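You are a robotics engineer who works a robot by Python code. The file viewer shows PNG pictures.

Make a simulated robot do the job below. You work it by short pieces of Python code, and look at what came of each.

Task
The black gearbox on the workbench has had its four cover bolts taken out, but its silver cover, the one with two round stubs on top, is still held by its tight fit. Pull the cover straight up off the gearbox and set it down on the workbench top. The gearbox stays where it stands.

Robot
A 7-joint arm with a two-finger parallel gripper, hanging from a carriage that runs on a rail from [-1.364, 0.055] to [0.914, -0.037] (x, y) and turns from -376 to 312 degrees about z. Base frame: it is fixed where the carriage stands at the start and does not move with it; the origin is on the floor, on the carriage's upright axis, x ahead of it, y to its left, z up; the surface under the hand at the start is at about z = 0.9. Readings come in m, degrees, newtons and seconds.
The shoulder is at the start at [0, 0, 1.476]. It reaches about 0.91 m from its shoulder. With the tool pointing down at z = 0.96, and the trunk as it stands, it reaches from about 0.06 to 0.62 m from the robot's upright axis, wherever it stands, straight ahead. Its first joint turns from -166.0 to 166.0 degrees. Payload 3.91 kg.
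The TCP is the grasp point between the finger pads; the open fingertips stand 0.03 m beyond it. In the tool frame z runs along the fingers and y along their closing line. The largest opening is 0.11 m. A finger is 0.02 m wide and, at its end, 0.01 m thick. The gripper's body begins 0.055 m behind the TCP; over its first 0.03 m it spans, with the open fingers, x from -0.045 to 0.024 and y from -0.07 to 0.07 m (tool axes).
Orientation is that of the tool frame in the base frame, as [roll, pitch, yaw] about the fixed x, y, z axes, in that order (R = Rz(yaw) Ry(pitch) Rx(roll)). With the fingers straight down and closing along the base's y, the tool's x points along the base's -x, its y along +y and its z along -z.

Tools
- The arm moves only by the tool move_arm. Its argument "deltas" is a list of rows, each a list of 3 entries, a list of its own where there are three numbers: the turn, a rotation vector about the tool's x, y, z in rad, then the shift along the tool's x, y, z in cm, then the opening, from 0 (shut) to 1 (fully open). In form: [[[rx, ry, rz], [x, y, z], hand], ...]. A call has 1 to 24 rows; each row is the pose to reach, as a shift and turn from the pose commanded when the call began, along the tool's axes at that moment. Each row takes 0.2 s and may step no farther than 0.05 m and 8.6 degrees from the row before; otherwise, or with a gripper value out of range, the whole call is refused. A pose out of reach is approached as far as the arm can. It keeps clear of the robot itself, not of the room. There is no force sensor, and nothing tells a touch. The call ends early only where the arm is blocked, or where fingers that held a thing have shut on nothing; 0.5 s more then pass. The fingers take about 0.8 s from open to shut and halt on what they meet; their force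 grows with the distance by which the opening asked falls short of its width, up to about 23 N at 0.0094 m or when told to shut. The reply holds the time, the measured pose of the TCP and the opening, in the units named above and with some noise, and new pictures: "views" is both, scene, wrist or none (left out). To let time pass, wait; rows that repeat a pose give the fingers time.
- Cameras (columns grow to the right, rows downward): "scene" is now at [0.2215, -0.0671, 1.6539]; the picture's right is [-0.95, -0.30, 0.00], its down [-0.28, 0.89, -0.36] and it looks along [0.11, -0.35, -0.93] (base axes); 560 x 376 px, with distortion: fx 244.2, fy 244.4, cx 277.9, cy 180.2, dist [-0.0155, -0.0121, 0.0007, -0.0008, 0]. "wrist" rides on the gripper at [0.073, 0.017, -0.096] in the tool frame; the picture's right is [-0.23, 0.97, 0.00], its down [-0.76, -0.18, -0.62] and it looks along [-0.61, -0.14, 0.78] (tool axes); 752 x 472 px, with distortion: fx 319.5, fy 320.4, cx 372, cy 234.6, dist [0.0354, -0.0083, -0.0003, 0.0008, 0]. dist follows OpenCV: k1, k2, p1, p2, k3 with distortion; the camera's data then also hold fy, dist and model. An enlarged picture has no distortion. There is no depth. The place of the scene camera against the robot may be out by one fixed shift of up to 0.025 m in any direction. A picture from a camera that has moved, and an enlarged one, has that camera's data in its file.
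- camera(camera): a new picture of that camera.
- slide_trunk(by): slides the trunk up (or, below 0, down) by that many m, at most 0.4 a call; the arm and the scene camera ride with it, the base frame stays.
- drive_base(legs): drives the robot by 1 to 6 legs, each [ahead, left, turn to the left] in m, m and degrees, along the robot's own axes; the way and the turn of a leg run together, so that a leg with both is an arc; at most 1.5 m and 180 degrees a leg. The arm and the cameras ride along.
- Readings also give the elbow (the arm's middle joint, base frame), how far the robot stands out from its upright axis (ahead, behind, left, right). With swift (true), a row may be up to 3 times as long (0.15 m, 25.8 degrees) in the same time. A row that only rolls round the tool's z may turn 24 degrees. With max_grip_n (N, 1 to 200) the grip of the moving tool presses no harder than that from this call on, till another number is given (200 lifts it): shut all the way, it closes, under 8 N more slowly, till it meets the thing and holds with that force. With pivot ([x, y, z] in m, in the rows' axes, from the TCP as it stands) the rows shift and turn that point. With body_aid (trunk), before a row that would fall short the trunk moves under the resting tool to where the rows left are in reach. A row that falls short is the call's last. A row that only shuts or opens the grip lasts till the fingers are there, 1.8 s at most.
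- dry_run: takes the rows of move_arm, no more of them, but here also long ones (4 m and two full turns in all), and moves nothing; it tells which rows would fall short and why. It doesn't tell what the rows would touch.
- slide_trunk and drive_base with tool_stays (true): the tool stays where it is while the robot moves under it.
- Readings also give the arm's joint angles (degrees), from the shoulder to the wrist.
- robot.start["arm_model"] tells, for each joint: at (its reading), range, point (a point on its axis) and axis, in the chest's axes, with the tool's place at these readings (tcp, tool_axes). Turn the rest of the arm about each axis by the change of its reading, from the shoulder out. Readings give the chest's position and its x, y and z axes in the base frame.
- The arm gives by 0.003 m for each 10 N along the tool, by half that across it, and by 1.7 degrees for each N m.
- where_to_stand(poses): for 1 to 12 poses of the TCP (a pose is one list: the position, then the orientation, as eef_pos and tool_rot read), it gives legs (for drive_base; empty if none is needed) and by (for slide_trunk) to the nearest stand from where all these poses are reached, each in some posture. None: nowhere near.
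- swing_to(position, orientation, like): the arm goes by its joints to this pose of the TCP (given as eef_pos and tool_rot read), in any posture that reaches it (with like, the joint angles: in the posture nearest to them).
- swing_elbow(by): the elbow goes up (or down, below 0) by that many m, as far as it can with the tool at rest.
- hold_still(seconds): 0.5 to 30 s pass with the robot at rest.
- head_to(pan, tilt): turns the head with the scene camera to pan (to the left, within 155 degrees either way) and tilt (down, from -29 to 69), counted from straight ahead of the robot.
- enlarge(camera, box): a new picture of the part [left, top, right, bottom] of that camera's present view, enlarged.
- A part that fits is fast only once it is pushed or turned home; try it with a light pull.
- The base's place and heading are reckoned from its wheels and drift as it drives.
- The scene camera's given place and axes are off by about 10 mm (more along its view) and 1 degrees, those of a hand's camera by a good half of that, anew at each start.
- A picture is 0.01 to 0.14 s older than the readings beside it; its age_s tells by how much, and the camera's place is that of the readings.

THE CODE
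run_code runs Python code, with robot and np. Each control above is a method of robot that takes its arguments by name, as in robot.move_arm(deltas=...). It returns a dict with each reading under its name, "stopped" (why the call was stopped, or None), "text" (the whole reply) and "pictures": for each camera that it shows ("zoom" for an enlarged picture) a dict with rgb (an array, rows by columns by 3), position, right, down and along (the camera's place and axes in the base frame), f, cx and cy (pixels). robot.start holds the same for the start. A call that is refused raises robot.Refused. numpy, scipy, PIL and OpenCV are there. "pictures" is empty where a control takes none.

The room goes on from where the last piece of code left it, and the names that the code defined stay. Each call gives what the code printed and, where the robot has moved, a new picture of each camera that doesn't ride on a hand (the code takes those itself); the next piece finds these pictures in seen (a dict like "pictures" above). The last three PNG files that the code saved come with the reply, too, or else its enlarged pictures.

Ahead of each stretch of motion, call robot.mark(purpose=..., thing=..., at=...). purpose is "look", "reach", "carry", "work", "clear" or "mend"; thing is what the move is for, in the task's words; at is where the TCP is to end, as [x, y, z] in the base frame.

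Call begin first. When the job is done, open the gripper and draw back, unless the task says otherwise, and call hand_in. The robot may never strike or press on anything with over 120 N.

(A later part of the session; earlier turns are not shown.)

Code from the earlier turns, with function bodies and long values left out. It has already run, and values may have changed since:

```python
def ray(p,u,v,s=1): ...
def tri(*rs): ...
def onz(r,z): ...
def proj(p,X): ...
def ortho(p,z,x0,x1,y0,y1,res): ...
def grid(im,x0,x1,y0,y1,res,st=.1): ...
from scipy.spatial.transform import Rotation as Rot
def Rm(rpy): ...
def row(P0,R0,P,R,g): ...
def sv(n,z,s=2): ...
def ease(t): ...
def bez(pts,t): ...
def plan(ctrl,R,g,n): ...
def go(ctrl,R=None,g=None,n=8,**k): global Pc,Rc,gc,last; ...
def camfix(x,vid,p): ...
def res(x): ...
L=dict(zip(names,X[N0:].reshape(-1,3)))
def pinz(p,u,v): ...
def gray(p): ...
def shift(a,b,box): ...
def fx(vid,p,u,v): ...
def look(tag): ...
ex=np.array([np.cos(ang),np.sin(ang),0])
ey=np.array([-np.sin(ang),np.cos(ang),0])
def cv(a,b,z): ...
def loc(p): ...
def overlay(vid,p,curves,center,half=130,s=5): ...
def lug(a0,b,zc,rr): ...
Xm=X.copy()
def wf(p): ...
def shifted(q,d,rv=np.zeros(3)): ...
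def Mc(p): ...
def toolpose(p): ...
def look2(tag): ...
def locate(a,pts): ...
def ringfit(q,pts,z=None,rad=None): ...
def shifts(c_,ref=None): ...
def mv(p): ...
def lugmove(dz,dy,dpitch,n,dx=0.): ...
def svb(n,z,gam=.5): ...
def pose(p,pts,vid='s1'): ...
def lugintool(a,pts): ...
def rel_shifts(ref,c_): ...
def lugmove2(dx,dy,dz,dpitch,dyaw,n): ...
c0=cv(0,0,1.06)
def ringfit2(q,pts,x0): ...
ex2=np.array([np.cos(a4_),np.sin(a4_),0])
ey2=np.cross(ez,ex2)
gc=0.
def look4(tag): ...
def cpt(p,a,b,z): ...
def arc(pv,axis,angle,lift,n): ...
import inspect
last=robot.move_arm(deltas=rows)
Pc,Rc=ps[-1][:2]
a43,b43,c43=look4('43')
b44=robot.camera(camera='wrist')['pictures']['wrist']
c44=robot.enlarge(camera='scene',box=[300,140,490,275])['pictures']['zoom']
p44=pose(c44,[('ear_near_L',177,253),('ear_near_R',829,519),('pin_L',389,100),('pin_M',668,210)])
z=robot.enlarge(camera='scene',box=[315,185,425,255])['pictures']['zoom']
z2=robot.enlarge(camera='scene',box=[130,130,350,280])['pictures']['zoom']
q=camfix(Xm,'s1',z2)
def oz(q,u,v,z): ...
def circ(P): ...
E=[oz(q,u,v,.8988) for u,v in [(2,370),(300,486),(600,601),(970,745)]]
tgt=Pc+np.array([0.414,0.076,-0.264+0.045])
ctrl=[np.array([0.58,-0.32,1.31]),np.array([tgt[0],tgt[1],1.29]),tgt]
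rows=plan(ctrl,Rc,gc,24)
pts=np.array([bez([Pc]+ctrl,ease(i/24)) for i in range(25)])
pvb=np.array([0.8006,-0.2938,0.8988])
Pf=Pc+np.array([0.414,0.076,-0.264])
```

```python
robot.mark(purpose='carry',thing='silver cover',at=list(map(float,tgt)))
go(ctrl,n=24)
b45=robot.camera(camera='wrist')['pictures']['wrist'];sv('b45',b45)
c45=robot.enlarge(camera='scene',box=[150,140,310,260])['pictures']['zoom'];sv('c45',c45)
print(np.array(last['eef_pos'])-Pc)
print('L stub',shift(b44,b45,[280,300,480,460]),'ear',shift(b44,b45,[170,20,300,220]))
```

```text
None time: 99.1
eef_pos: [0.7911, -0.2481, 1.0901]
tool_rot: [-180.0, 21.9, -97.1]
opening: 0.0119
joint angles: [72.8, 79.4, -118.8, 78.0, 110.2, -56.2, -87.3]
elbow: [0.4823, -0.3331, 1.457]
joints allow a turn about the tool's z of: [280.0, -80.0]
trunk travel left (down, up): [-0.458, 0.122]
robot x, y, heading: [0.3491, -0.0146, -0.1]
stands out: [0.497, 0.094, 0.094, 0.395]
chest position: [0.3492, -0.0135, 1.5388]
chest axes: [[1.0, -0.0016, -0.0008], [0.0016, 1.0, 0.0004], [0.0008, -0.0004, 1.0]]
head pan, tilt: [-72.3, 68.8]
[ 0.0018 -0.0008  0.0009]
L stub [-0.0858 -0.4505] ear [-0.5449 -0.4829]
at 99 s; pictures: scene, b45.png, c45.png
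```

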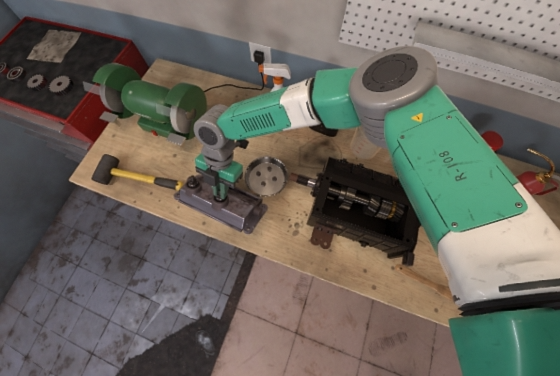

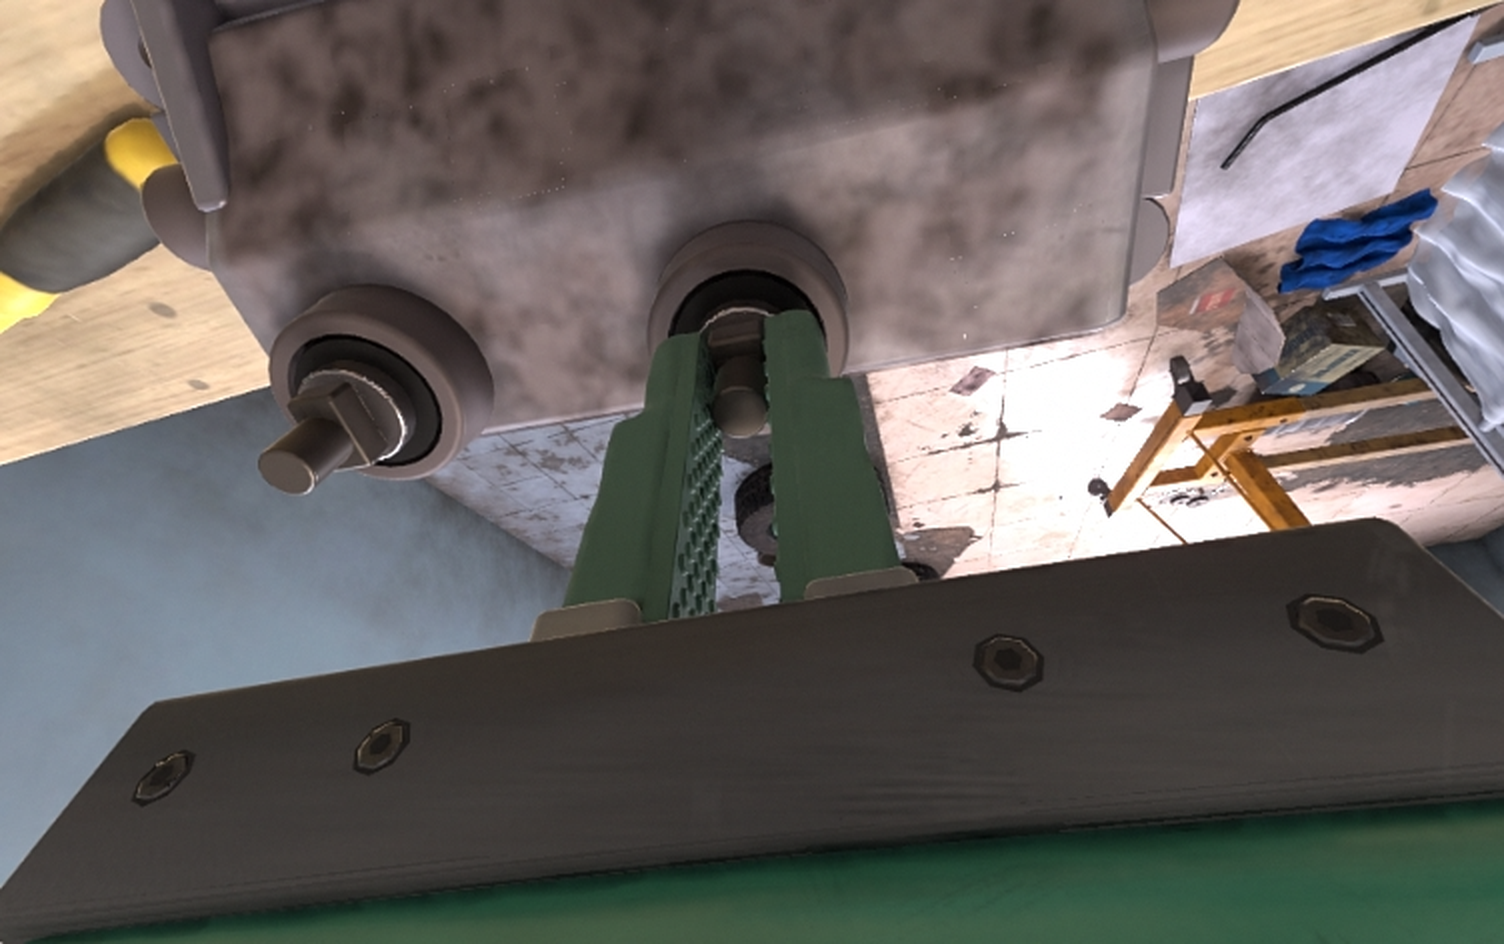

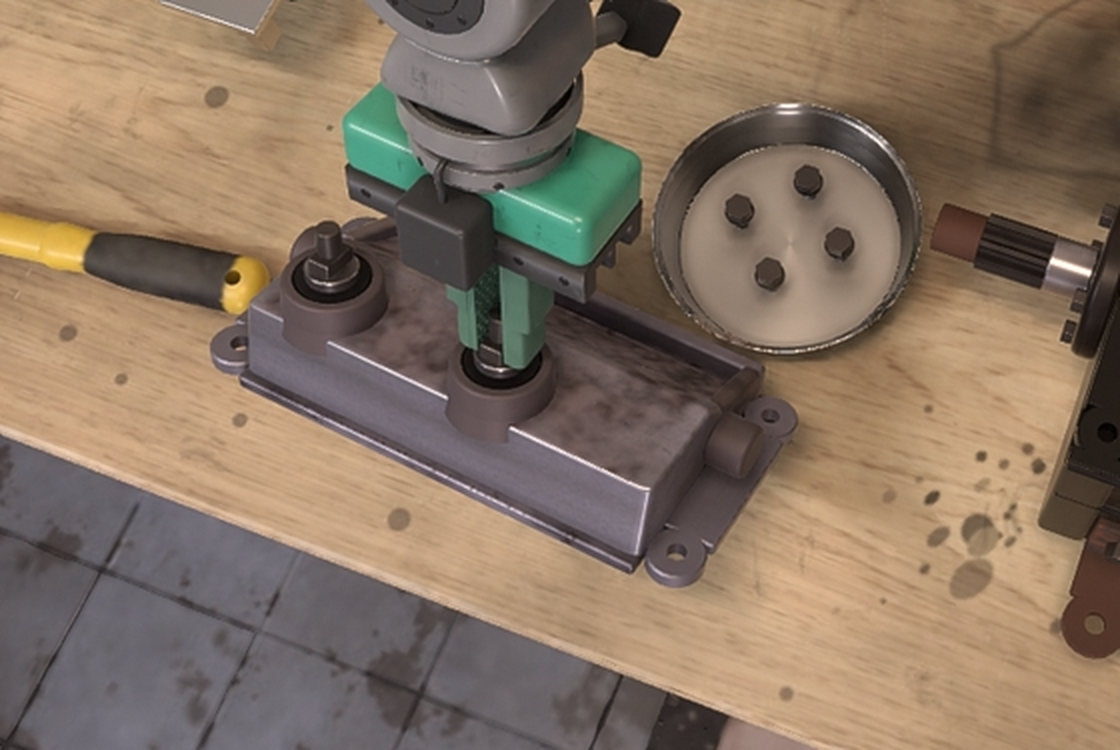

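```python
p45=pose(c45,[('ear_near_L',236,344),('ear_near_R',676,552),('ear_far_R',770,416),('pin_L',327,229)])
def report(p):
    for n,(a,b) in dict(farL=(.11,-.0675),farR=(-.11,-.0675),nearL=(.11,.0675),nearR=(-.11,.0675),earNL=(.138,.049),earFL=(.138,-.049)).items(): print(n,cpt(p,a,b,1.058))
    print('dish gap',min(np.linalg.norm(cpt(p,a,-.0675,1.058)[:2]-[.7123,-.3806]) for a in np.linspace(-.11,.11,23))-.0765)
report(p45)
z=robot.enlarge(camera='scene',box=[300,155,430,275])['pictures']['zoom'];svb('d45',z,.45)
z3=robot.enlarge(camera='scene',box=[170,165,274,240])['pictures']['zoom'];svb('e45',z3,.8)
```

```text
move [ 0.4157  0.09   -0.0843] rot deg [28.0982 -0.68   -5.2396] 0.7566758971133822
farL [ 0.911  -0.3035  0.9405]
farR [ 0.6928 -0.2764  0.9467]
nearL [ 0.9275 -0.1855  1.004 ]
nearR [ 0.7092 -0.1584  1.0102]
earNL [ 0.953  -0.2052  0.9945]
earFL [ 0.941  -0.2908  0.9484]
dish gap 0.02452182292985025
at 99 s; pictures: d45.png, e45.png
```

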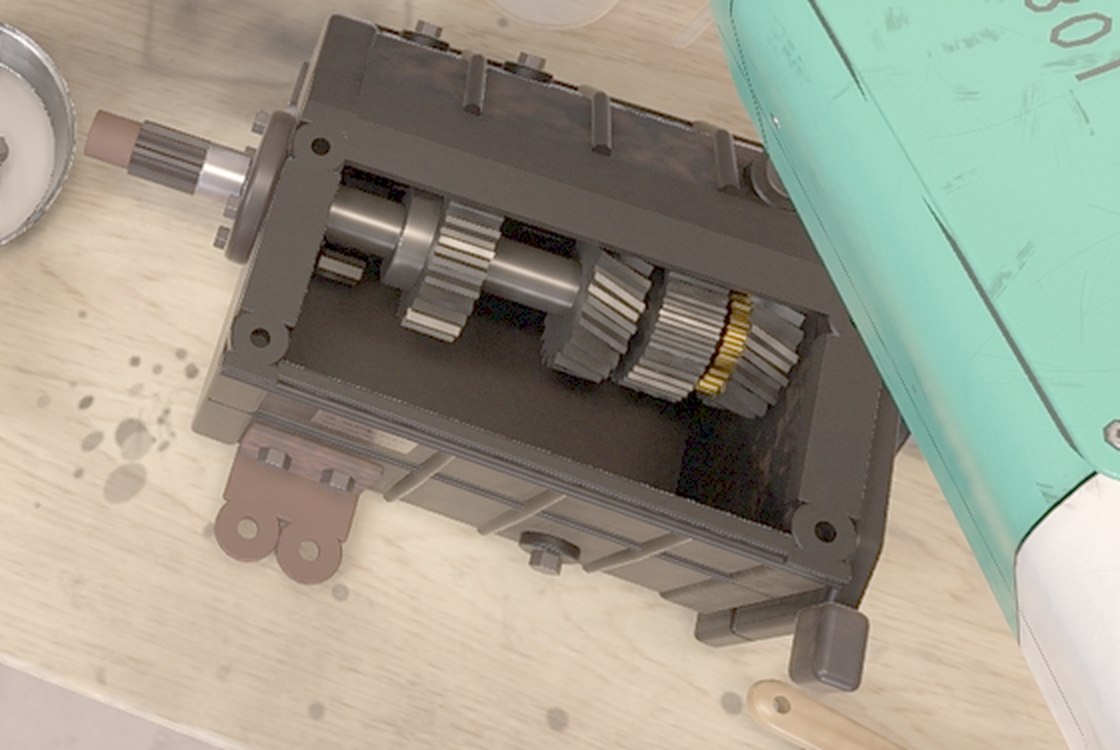

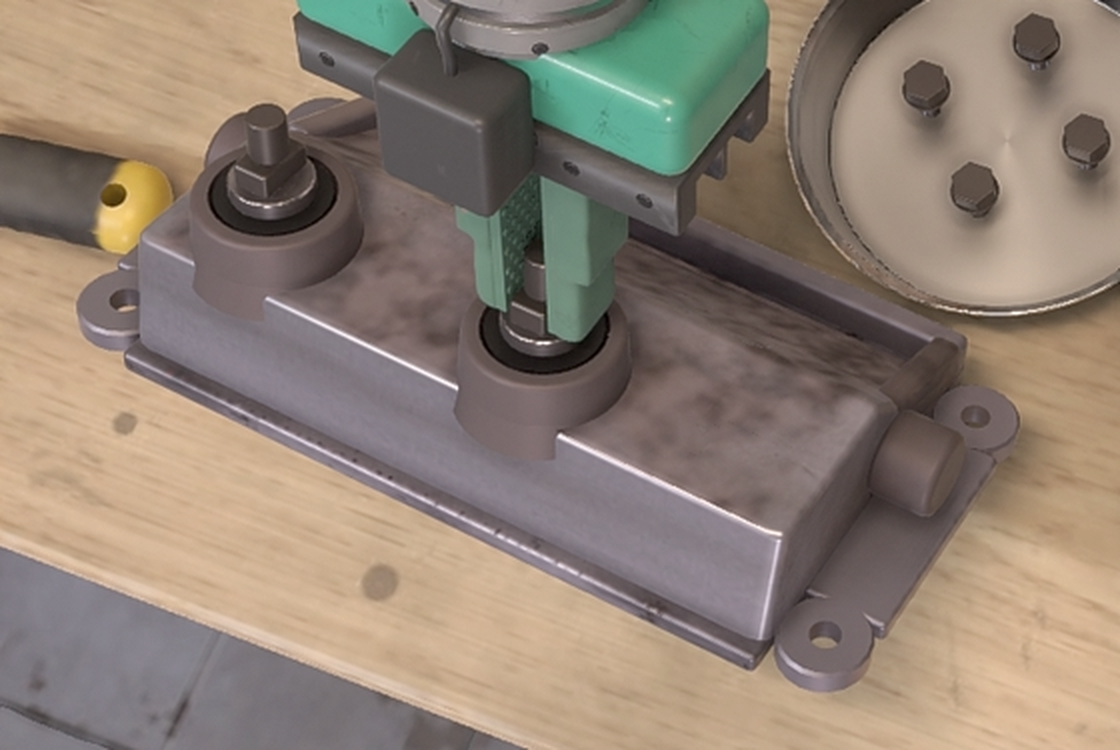

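```python
def look5(tag):
    b=robot.camera(camera='wrist')['pictures']['wrist'];sv('b'+tag,b)
    c=robot.enlarge(camera='scene',box=[170,165,284,245])['pictures']['zoom'];sv('c'+tag,c)
    e=np.mean([robot.camera(camera='wrist')['eef_pos'] for _ in range(4)],0) if 'eef_pos' in robot.camera(camera='wrist') else np.array(last['eef_pos'])
    print('defl',e-Pc)
    try: print('L stub',shift(b45,b,[280,300,480,460]),'top',shift(b45,b,[300,30,600,160]),'topR',shift(b45,b,[800,20,1100,120]))
    except Exception as ex_: print('ecc fail')
    return b,c
tgt=Pc+np.array([0.001,-0.004,-0.024])
robot.mark(purpose='carry',thing='silver cover',at=list(map(float,tgt)))
go([tgt],n=6)
b46,c46=look5('46')
```

```text
None time: 100.8
eef_pos: [0.7901, -0.2518, 1.0675]
tool_rot: [-179.9, 22.1, -97.1]
opening: 0.0119
joint angles: [72.1, 76.5, -118.7, 74.2, 109.4, -56.1, -89.7]
elbow: [0.4839, -0.3289, 1.4355]
joints allow a turn about the tool's z of: [280.0, -80.0]
trunk travel left (down, up): [-0.458, 0.122]
robot x, y, heading: [0.3491, -0.0146, -0.1]
stands out: [0.496, 0.094, 0.094, 0.392]
chest position: [0.3492, -0.0135, 1.5388]
chest axes: [[1.0, -0.0016, -0.0007], [0.0016, 1.0, 0.0004], [0.0007, -0.0004, 1.0]]
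head pan, tilt: [-72.3, 68.8]
defl [-0.0002 -0.0005  0.0023]
L stub [0.4081 1.5751] top [-0.7308  1.585 ] topR [-1.2465 -0.9097]
at 101 s; pictures: scene, b46.png, c46.png
```

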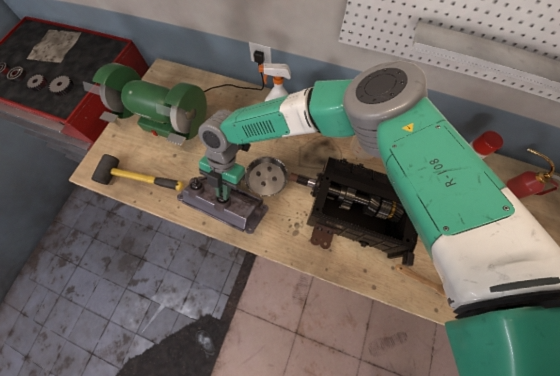

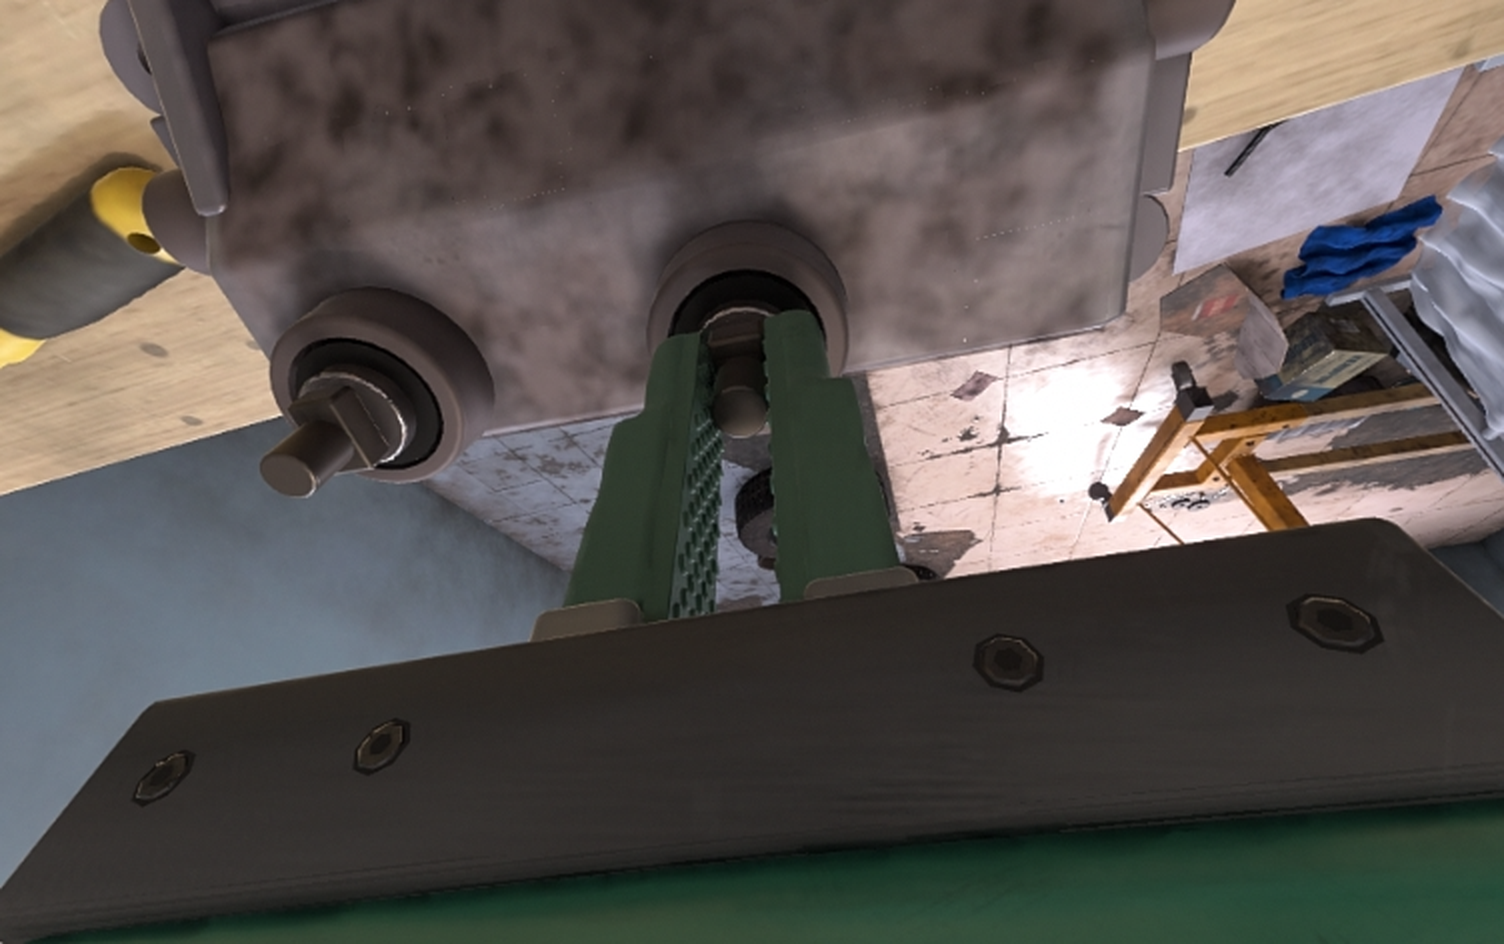

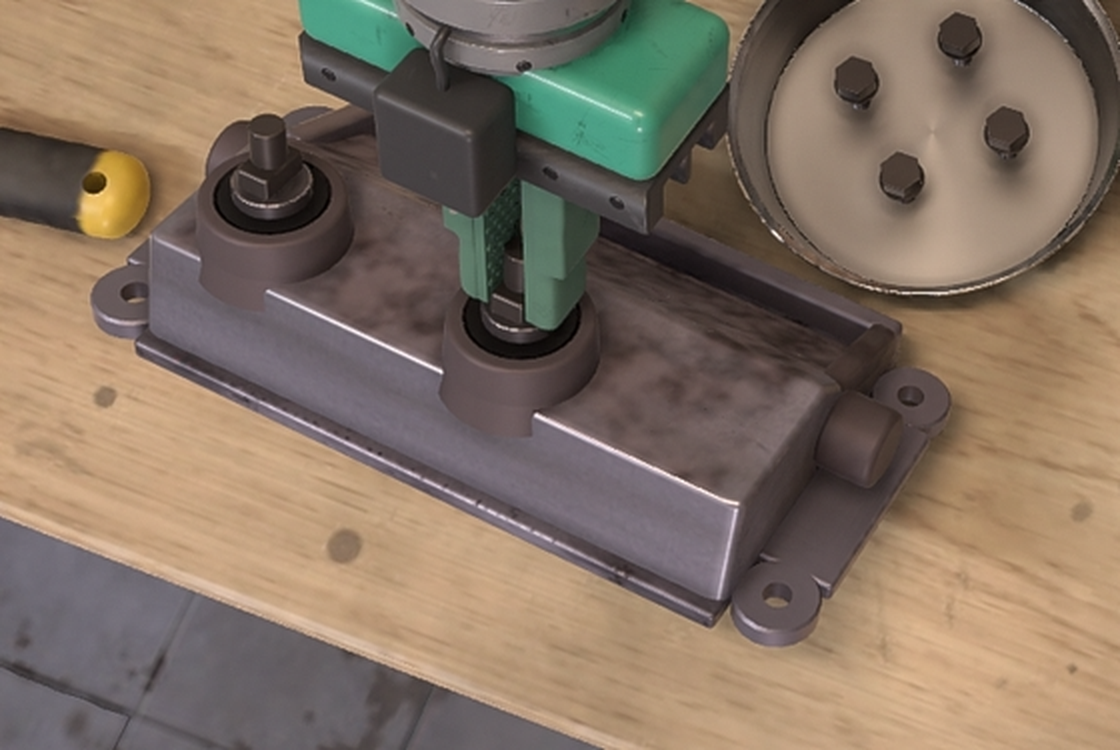

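```python
p46=pose(c46,[('ear_near_L',134,292),('ear_near_R',776,594),('ear_far_R',910,396),('pin_L',266,124)])
report(p46)
p43=pose(c43,[('ear_near_L',128,288),('ear_near_R',884,606),('pin_L',370,120),('pin_M',686,248)])
def cray(pic,p,u,v):
    o,d=ray(camfix(Xm,'s1',pic),u,v,2);Ri=Rot.from_rotvec(p[3:]).inv()
    o2=c0+Ri.apply(o-c0-p[:3]);d2=Ri.apply(d)
    return loc(o2),loc(o2+d2)-loc(o2)
for nm,(pic,p,u,v) in dict(R46=(c46,p46,901,326),L43=(c43,p43,256,92),R45=(c45,p45,763,367),L44=(c44,p44,279,99)).items():
    o,d=cray(pic,p,u,v)
    print(nm,[np.round(onz((o,d),h),4) for h in (1.066,1.074,1.082,1.09)])
```

```text
move [ 0.4158  0.0853 -0.1078] rot deg [28.2266 -0.37   -5.2666] 0.2326649027795611
farL [ 0.9109 -0.308   0.9163]
farR [ 0.6927 -0.281   0.9237]
nearL [ 0.9276 -0.1901  0.98  ]
nearR [ 0.7094 -0.1632  0.9874]
earNL [ 0.9531 -0.2097  0.9703]
earFL [ 0.941  -0.2953  0.9241]
dish gap 0.01991304416617526
move [-0.0002  0.0121  0.0446] rot deg [26.7306 -0.0924 -5.6975] 0.2927473788811312
R46 [array([-0.1061, -0.0791,  1.066 ]), array([-0.1086, -0.0719,  1.074 ]), array([-0.1111, -0.0646,  1.082 ]), array([-0.1136, -0.0573,  1.09  ])]
L43 [array([ 0.1101, -0.0818,  1.066 ]), array([ 0.1101, -0.071 ,  1.074 ]), array([ 0.1101, -0.0603,  1.082 ]), array([ 0.1102, -0.0495,  1.09  ])]
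R45 [array([-0.1058, -0.08  ,  1.066 ]), array([-0.1083, -0.0727,  1.074 ]), array([-0.1108, -0.0654,  1.082 ]), array([-0.1133, -0.0582,  1.09  ])]
L44 [array([ 0.1098, -0.0781,  1.066 ]), array([ 0.1099, -0.0664,  1.074 ]), array([ 0.1101, -0.0547,  1.082 ]), array([ 0.1102, -0.0429,  1.09  ])]
at 101 s; pictures: none, as the robot has not moved
```

```python
F=cpt(p46,0.07,-.0675,1.058)+0.083*ey2;F[2]=0.8988
ps=[];n=14
for i in range(1,n+1):
    e=ease(i/n);s=ease(min(1,max(0,(i-1)/5)));up=0.003*np.sin(np.pi*min(1,i/7))
    Rr=Rot.from_rotvec(ex2*np.radians(12.5)*e)*Rot.from_rotvec(ey2*np.radians(-1.5)*e)
    ps.append((F+Rr.apply(Pc-F)+ey2*0.011*s+np.array([0,0,up]),Rr*Rc,gc))
rows=[row(Pc,Rc,*p) for p in ps]
d=robot.dry_run(deltas=rows)['text'];print(d,ps[-1][0])
assert 'every row' in d
robot.mark(purpose='carry',thing='silver cover',at=list(map(float,ps[-1][0])))
last=robot.move_arm(deltas=rows);Pc,Rc=ps[-1][:2]
print(last['stopped'],last['text'])
b47,c47=look5('47')
```

```text
every row is in reach [ 0.7831 -0.2741  1.05  ]
None time: 104.0
eef_pos: [0.7829, -0.2759, 1.0521]
tool_rot: [-177.8, 34.5, -96.3]
opening: 0.0118
joint angles: [74.2, 68.9, -112.7, 61.1, 119.6, -64.3, -108.1]
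elbow: [0.4708, -0.3208, 1.3944]
joints allow a turn about the tool's z of: [290.0, -60.0]
trunk travel left (down, up): [-0.458, 0.122]
robot x, y, heading: [0.3491, -0.0146, -0.1]
stands out: [0.486, 0.094, 0.094, 0.439]
chest position: [0.3503, -0.0145, 1.5357]
chest axes: [[1.0, -0.0016, -0.0005], [0.0016, 1.0, -0.0001], [0.0005, 0.0001, 1.0]]
head pan, tilt: [-72.3, 68.8]
defl [-0.0002 -0.0018  0.0021]
L stub [0.0972 3.5153] top [-3.5312  3.3253] topR [-3.6755 -2.9276]
at 104 s; pictures: scene, b47.png, c47.png
```

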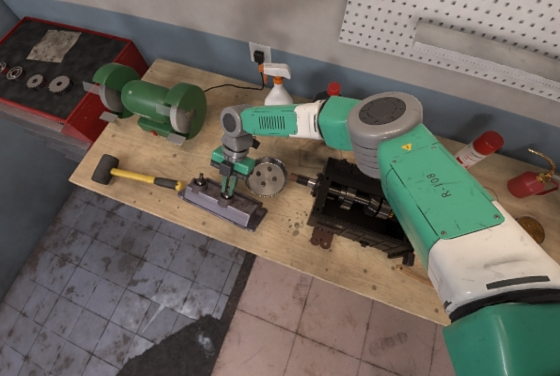

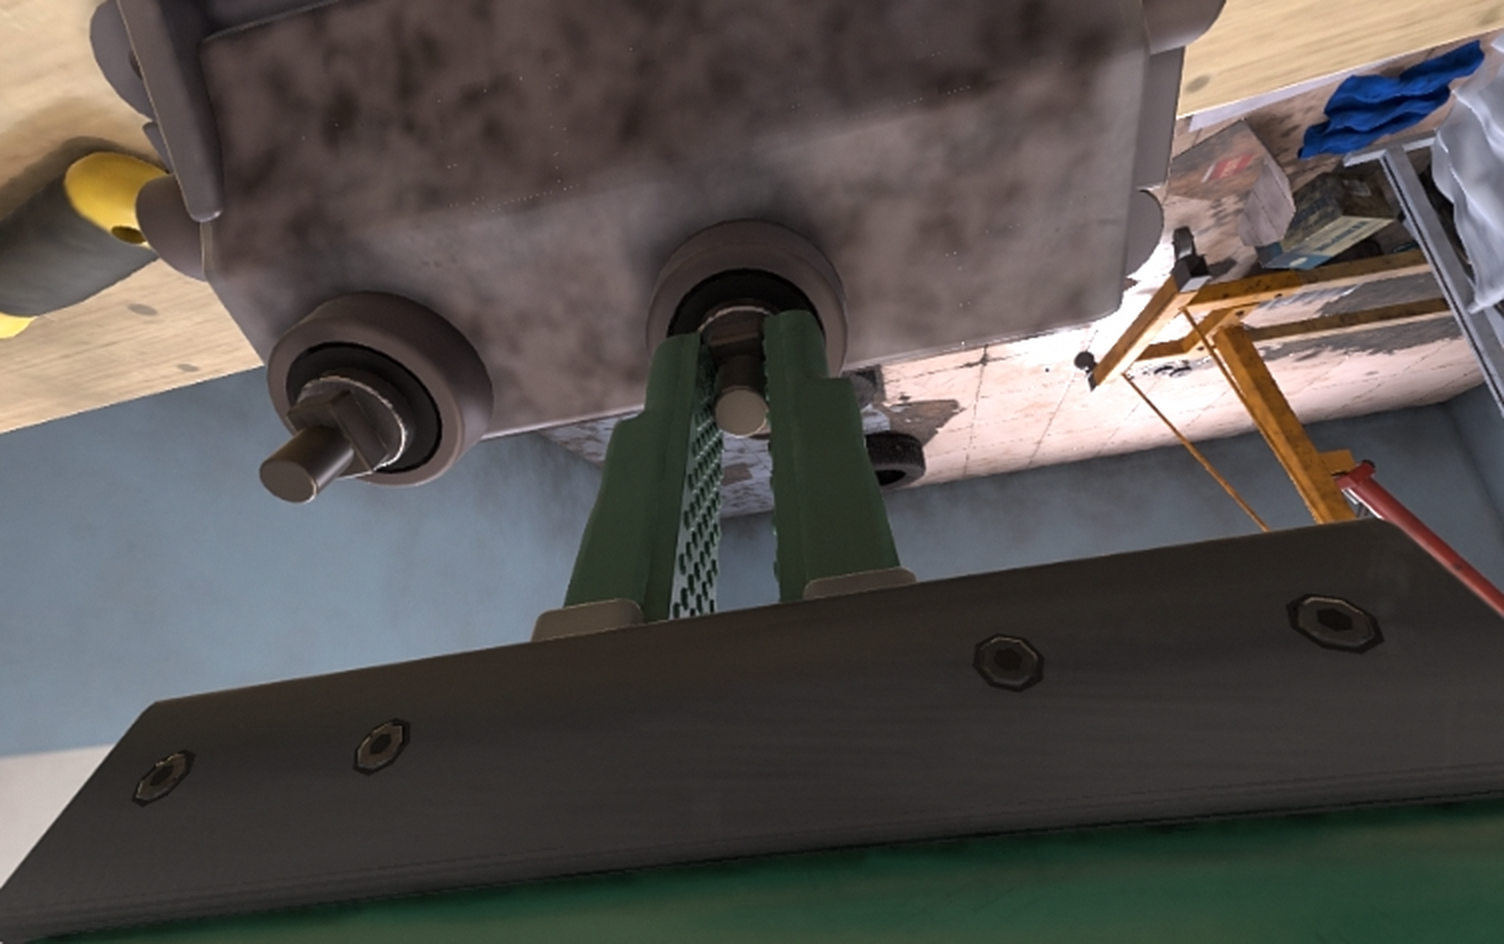

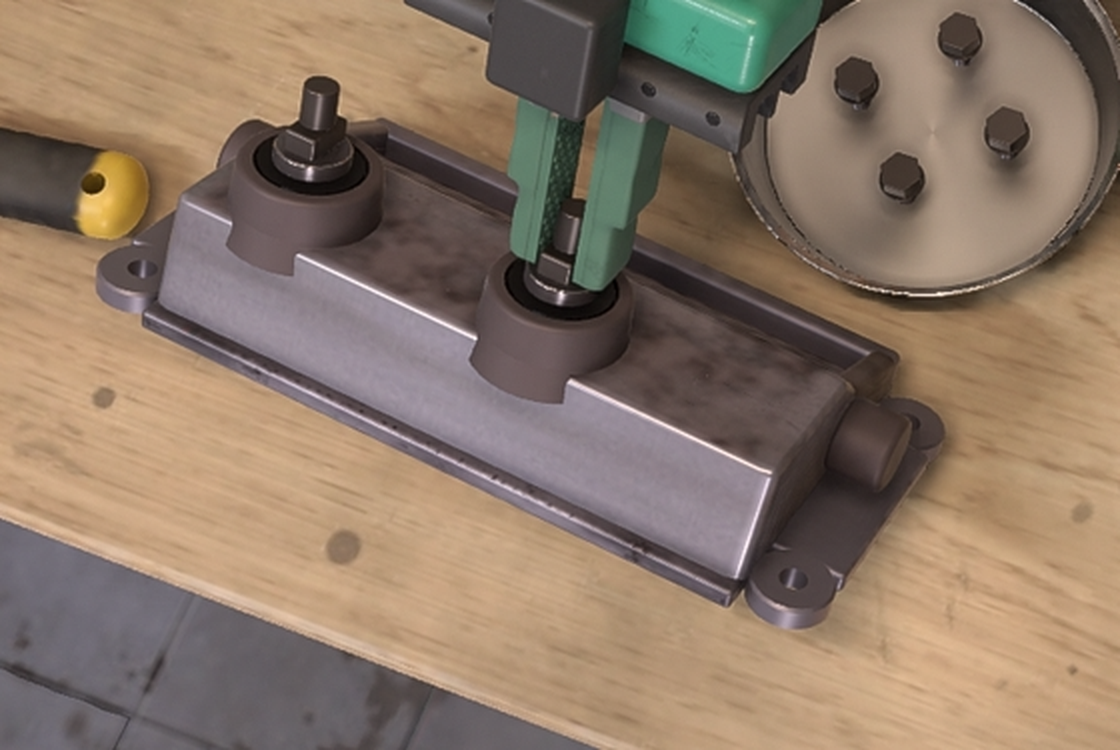

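```python
p47=pose(c47,[('ear_near_L',141,268),('ear_near_R',793,578),('pin_L',320,85),('pin_M',571,206),('ear_far_R',911,421)])
report(p47)
z=robot.enlarge(camera='scene',box=[225,185,285,240])['pictures']['zoom'];svb('d47',z,.7)
z=robot.enlarge(camera='wrist',box=[0,0,190,150])['pictures']['zoom'];svb('e47',z,.8)
```

```text
move [ 0.4146  0.0848 -0.1121] rot deg [39.4474 -3.1163 -4.902 ] 2.244410841587751
farL [ 0.9116 -0.3012  0.9046]
farR [ 0.6933 -0.2736  0.905 ]
nearL [ 0.9248 -0.198   0.9905]
nearR [ 0.7066 -0.1704  0.991 ]
earNL [ 0.9508 -0.2156  0.9787]
earFL [ 0.9412 -0.2906  0.9163]
dish gap 0.02729125904094258
at 104 s; pictures: d47.png, e47.png
```

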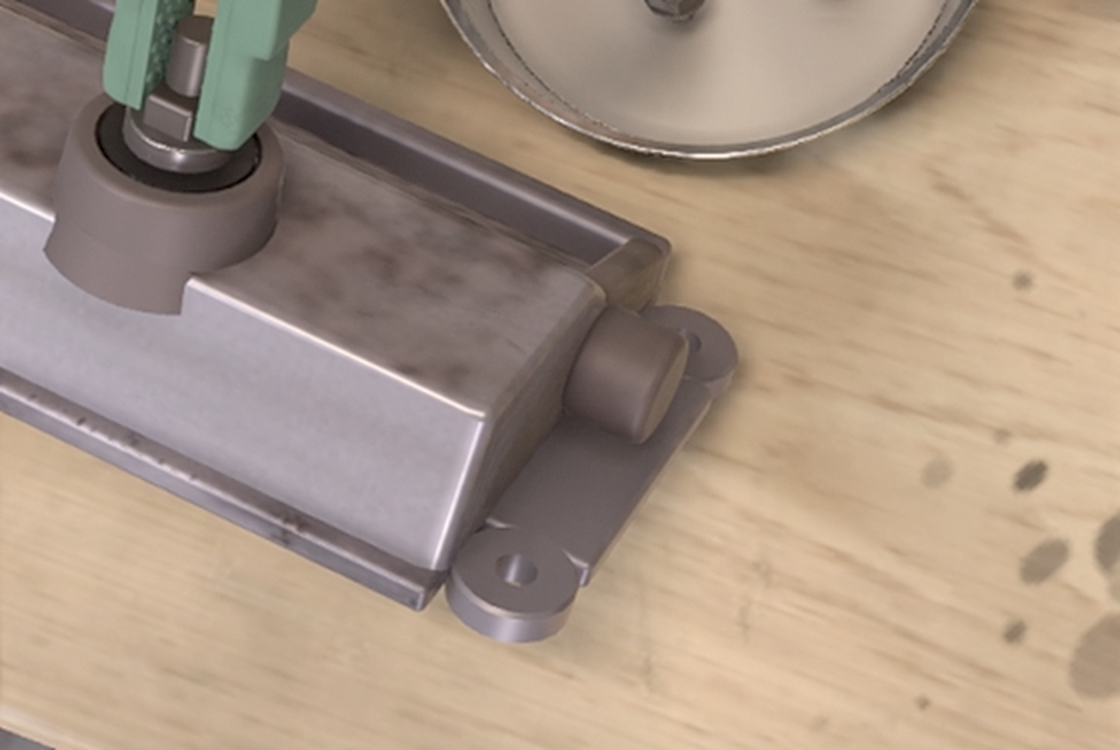

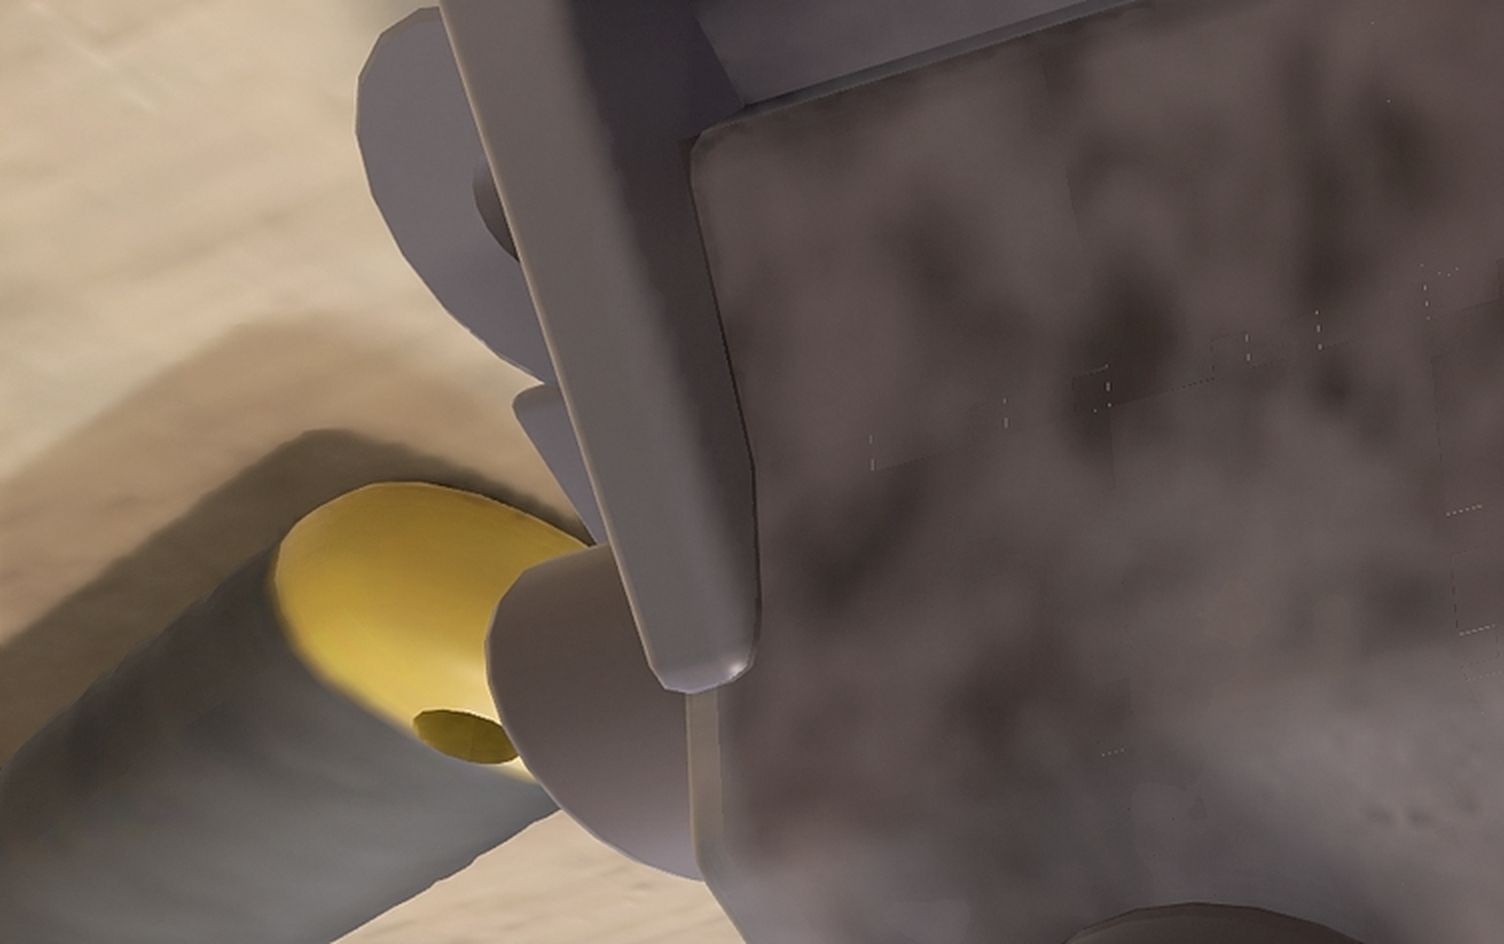

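```python
F2=F+ey2*0.011
ps=arc(F2,ex2,np.radians(2),[0,0,-0.0005],4)
robot.mark(purpose='carry',thing='silver cover',at=list(map(float,ps[-1][0])))
last=robot.move_arm(deltas=[row(Pc,Rc,*p) for p in ps]);Pc,Rc=ps[-1][:2]
print(last['stopped'],np.array(last['eef_pos'])-Pc)
b48,c48=look5('48')
robot.mark(purpose='clear',thing='silver cover',at=list(map(float,Pc)))
last=robot.move_arm(deltas=[row(Pc,Rc,Pc,Rc,g) for g in (0.13,0.2,0.4)]);gc=0.4
print(last['stopped'],last['text'])
b49,c49=look5('49')
```

```text
None [ 0.0023 -0.0015  0.0052]
defl [ 0.0023 -0.0015  0.0052]
L stub [0.115 0.872] top [-1.8043  1.1658] topR [-1.2739 -2.3144]
None time: 106.7
eef_pos: [0.7821, -0.2802, 1.0482]
tool_rot: [-178.2, 36.6, -96.4]
opening: 0.044
joint angles: [73.3, 67.2, -111.0, 56.8, 120.9, -67.2, -111.3]
elbow: [0.4731, -0.3119, 1.3849]
joints allow a turn about the tool's z of: [300.0, -60.0]
trunk travel left (down, up): [-0.458, 0.122]
robot x, y, heading: [0.3491, -0.0146, -0.1]
stands out: [0.485, 0.094, 0.094, 0.451]
chest position: [0.3495, -0.0141, 1.5373]
chest axes: [[1.0, -0.0016, -0.0001], [0.0016, 1.0, 0.0], [0.0001, 0.0, 1.0]]
head pan, tilt: [-72.3, 68.8]
defl [-0.0003 -0.0009  0.0015]
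L stub [-7.0559  7.4847] top [-8.6951  6.1035] topR [-5.4111  3.1428]
at 107 s; pictures: scene, c48.png, b49.png, c49.png
```

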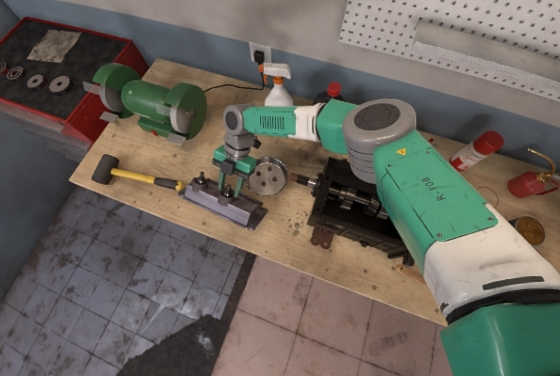

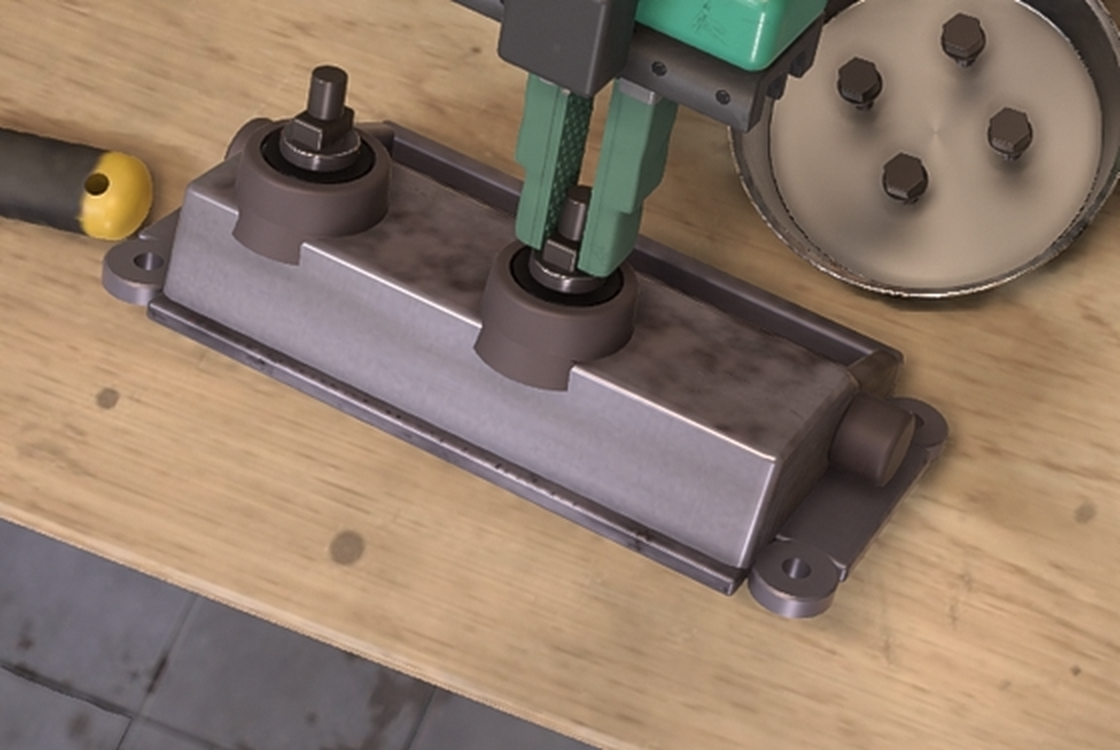

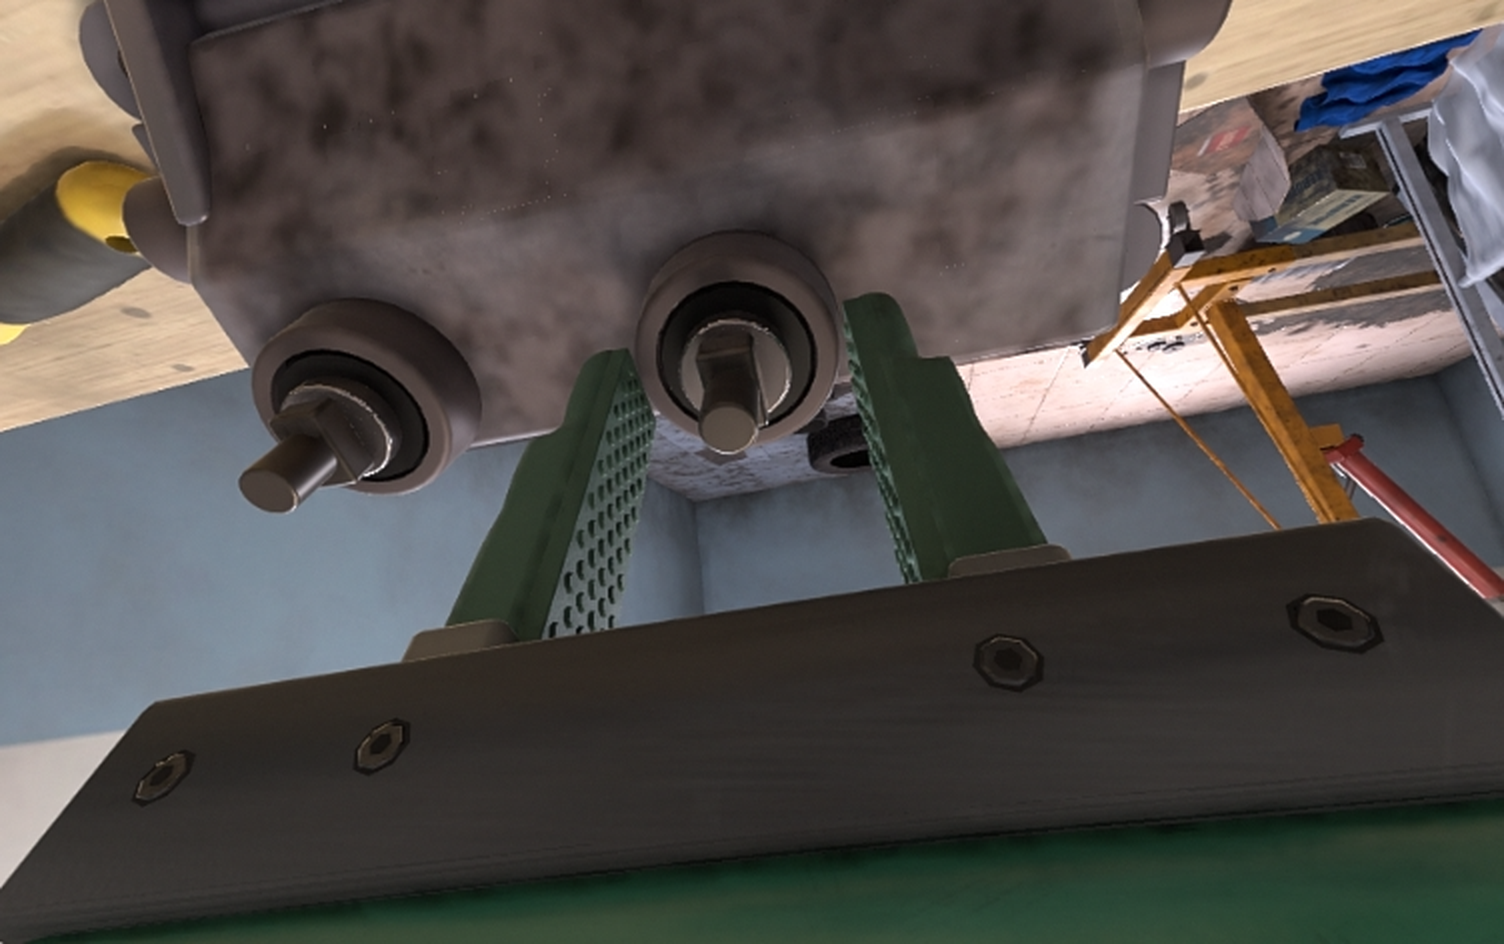

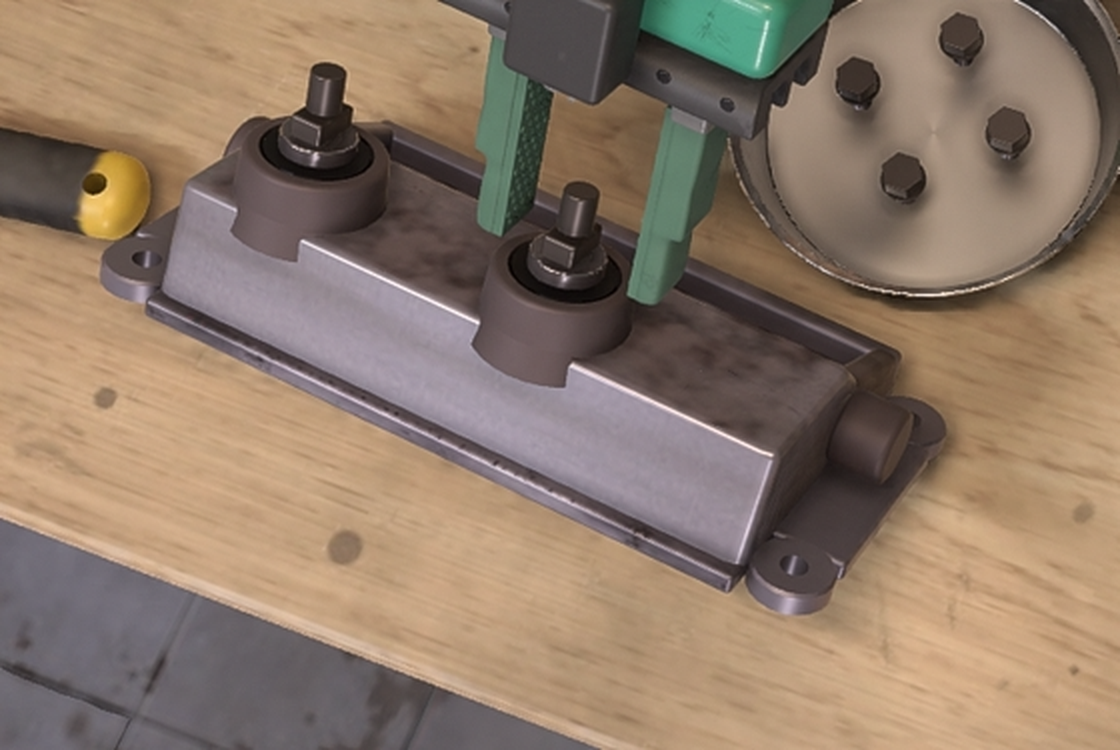

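```python
back=-Rc.apply([0,0,1])
tgt=Pc+back*0.04+np.array([0,0,0.12])
R_=Rm([180,15,-97])
ctrl=[Pc+back*0.05,tgt]
d=robot.dry_run(deltas=plan(ctrl,R_,1.0,8))['text'];print(d)
assert 'every row' in d
robot.mark(purpose='clear',thing='silver cover',at=list(map(float,tgt)))
go(ctrl,R=R_,g=1.0,n=8)
b50=robot.camera(camera='wrist')['pictures']['wrist'];sv('b50',b50)
c50=robot.enlarge(camera='scene',box=[170,165,284,245])['pictures']['zoom'];sv('c50',c50)
d50=robot.enlarge(camera='scene',box=[280,150,440,280])['pictures']['zoom'];svb('d50',d50,.7)
```

```text
every row is in reach
None time: 108.7
eef_pos: [0.7787, -0.3015, 1.1989]
tool_rot: [-179.7, 14.8, -97.2]
opening: 0.1099
joint angles: [78.4, 92.9, -115.0, 87.4, 110.7, -62.2, -82.8]
elbow: [0.4545, -0.3588, 1.539]
joints allow a turn about the tool's z of: [270.0, -90.0]
trunk travel left (down, up): [-0.458, 0.122]
robot x, y, heading: [0.3491, -0.0146, -0.1]
stands out: [0.499, 0.094, 0.094, 0.42]
chest position: [0.3498, -0.0143, 1.5378]
chest axes: [[1.0, -0.0016, 0.0], [0.0016, 1.0, 0.0], [0.0, 0.0, 1.0]]
head pan, tilt: [-72.3, 68.8]
at 109 s; pictures: scene, b50.png, c50.png, d50.png
```

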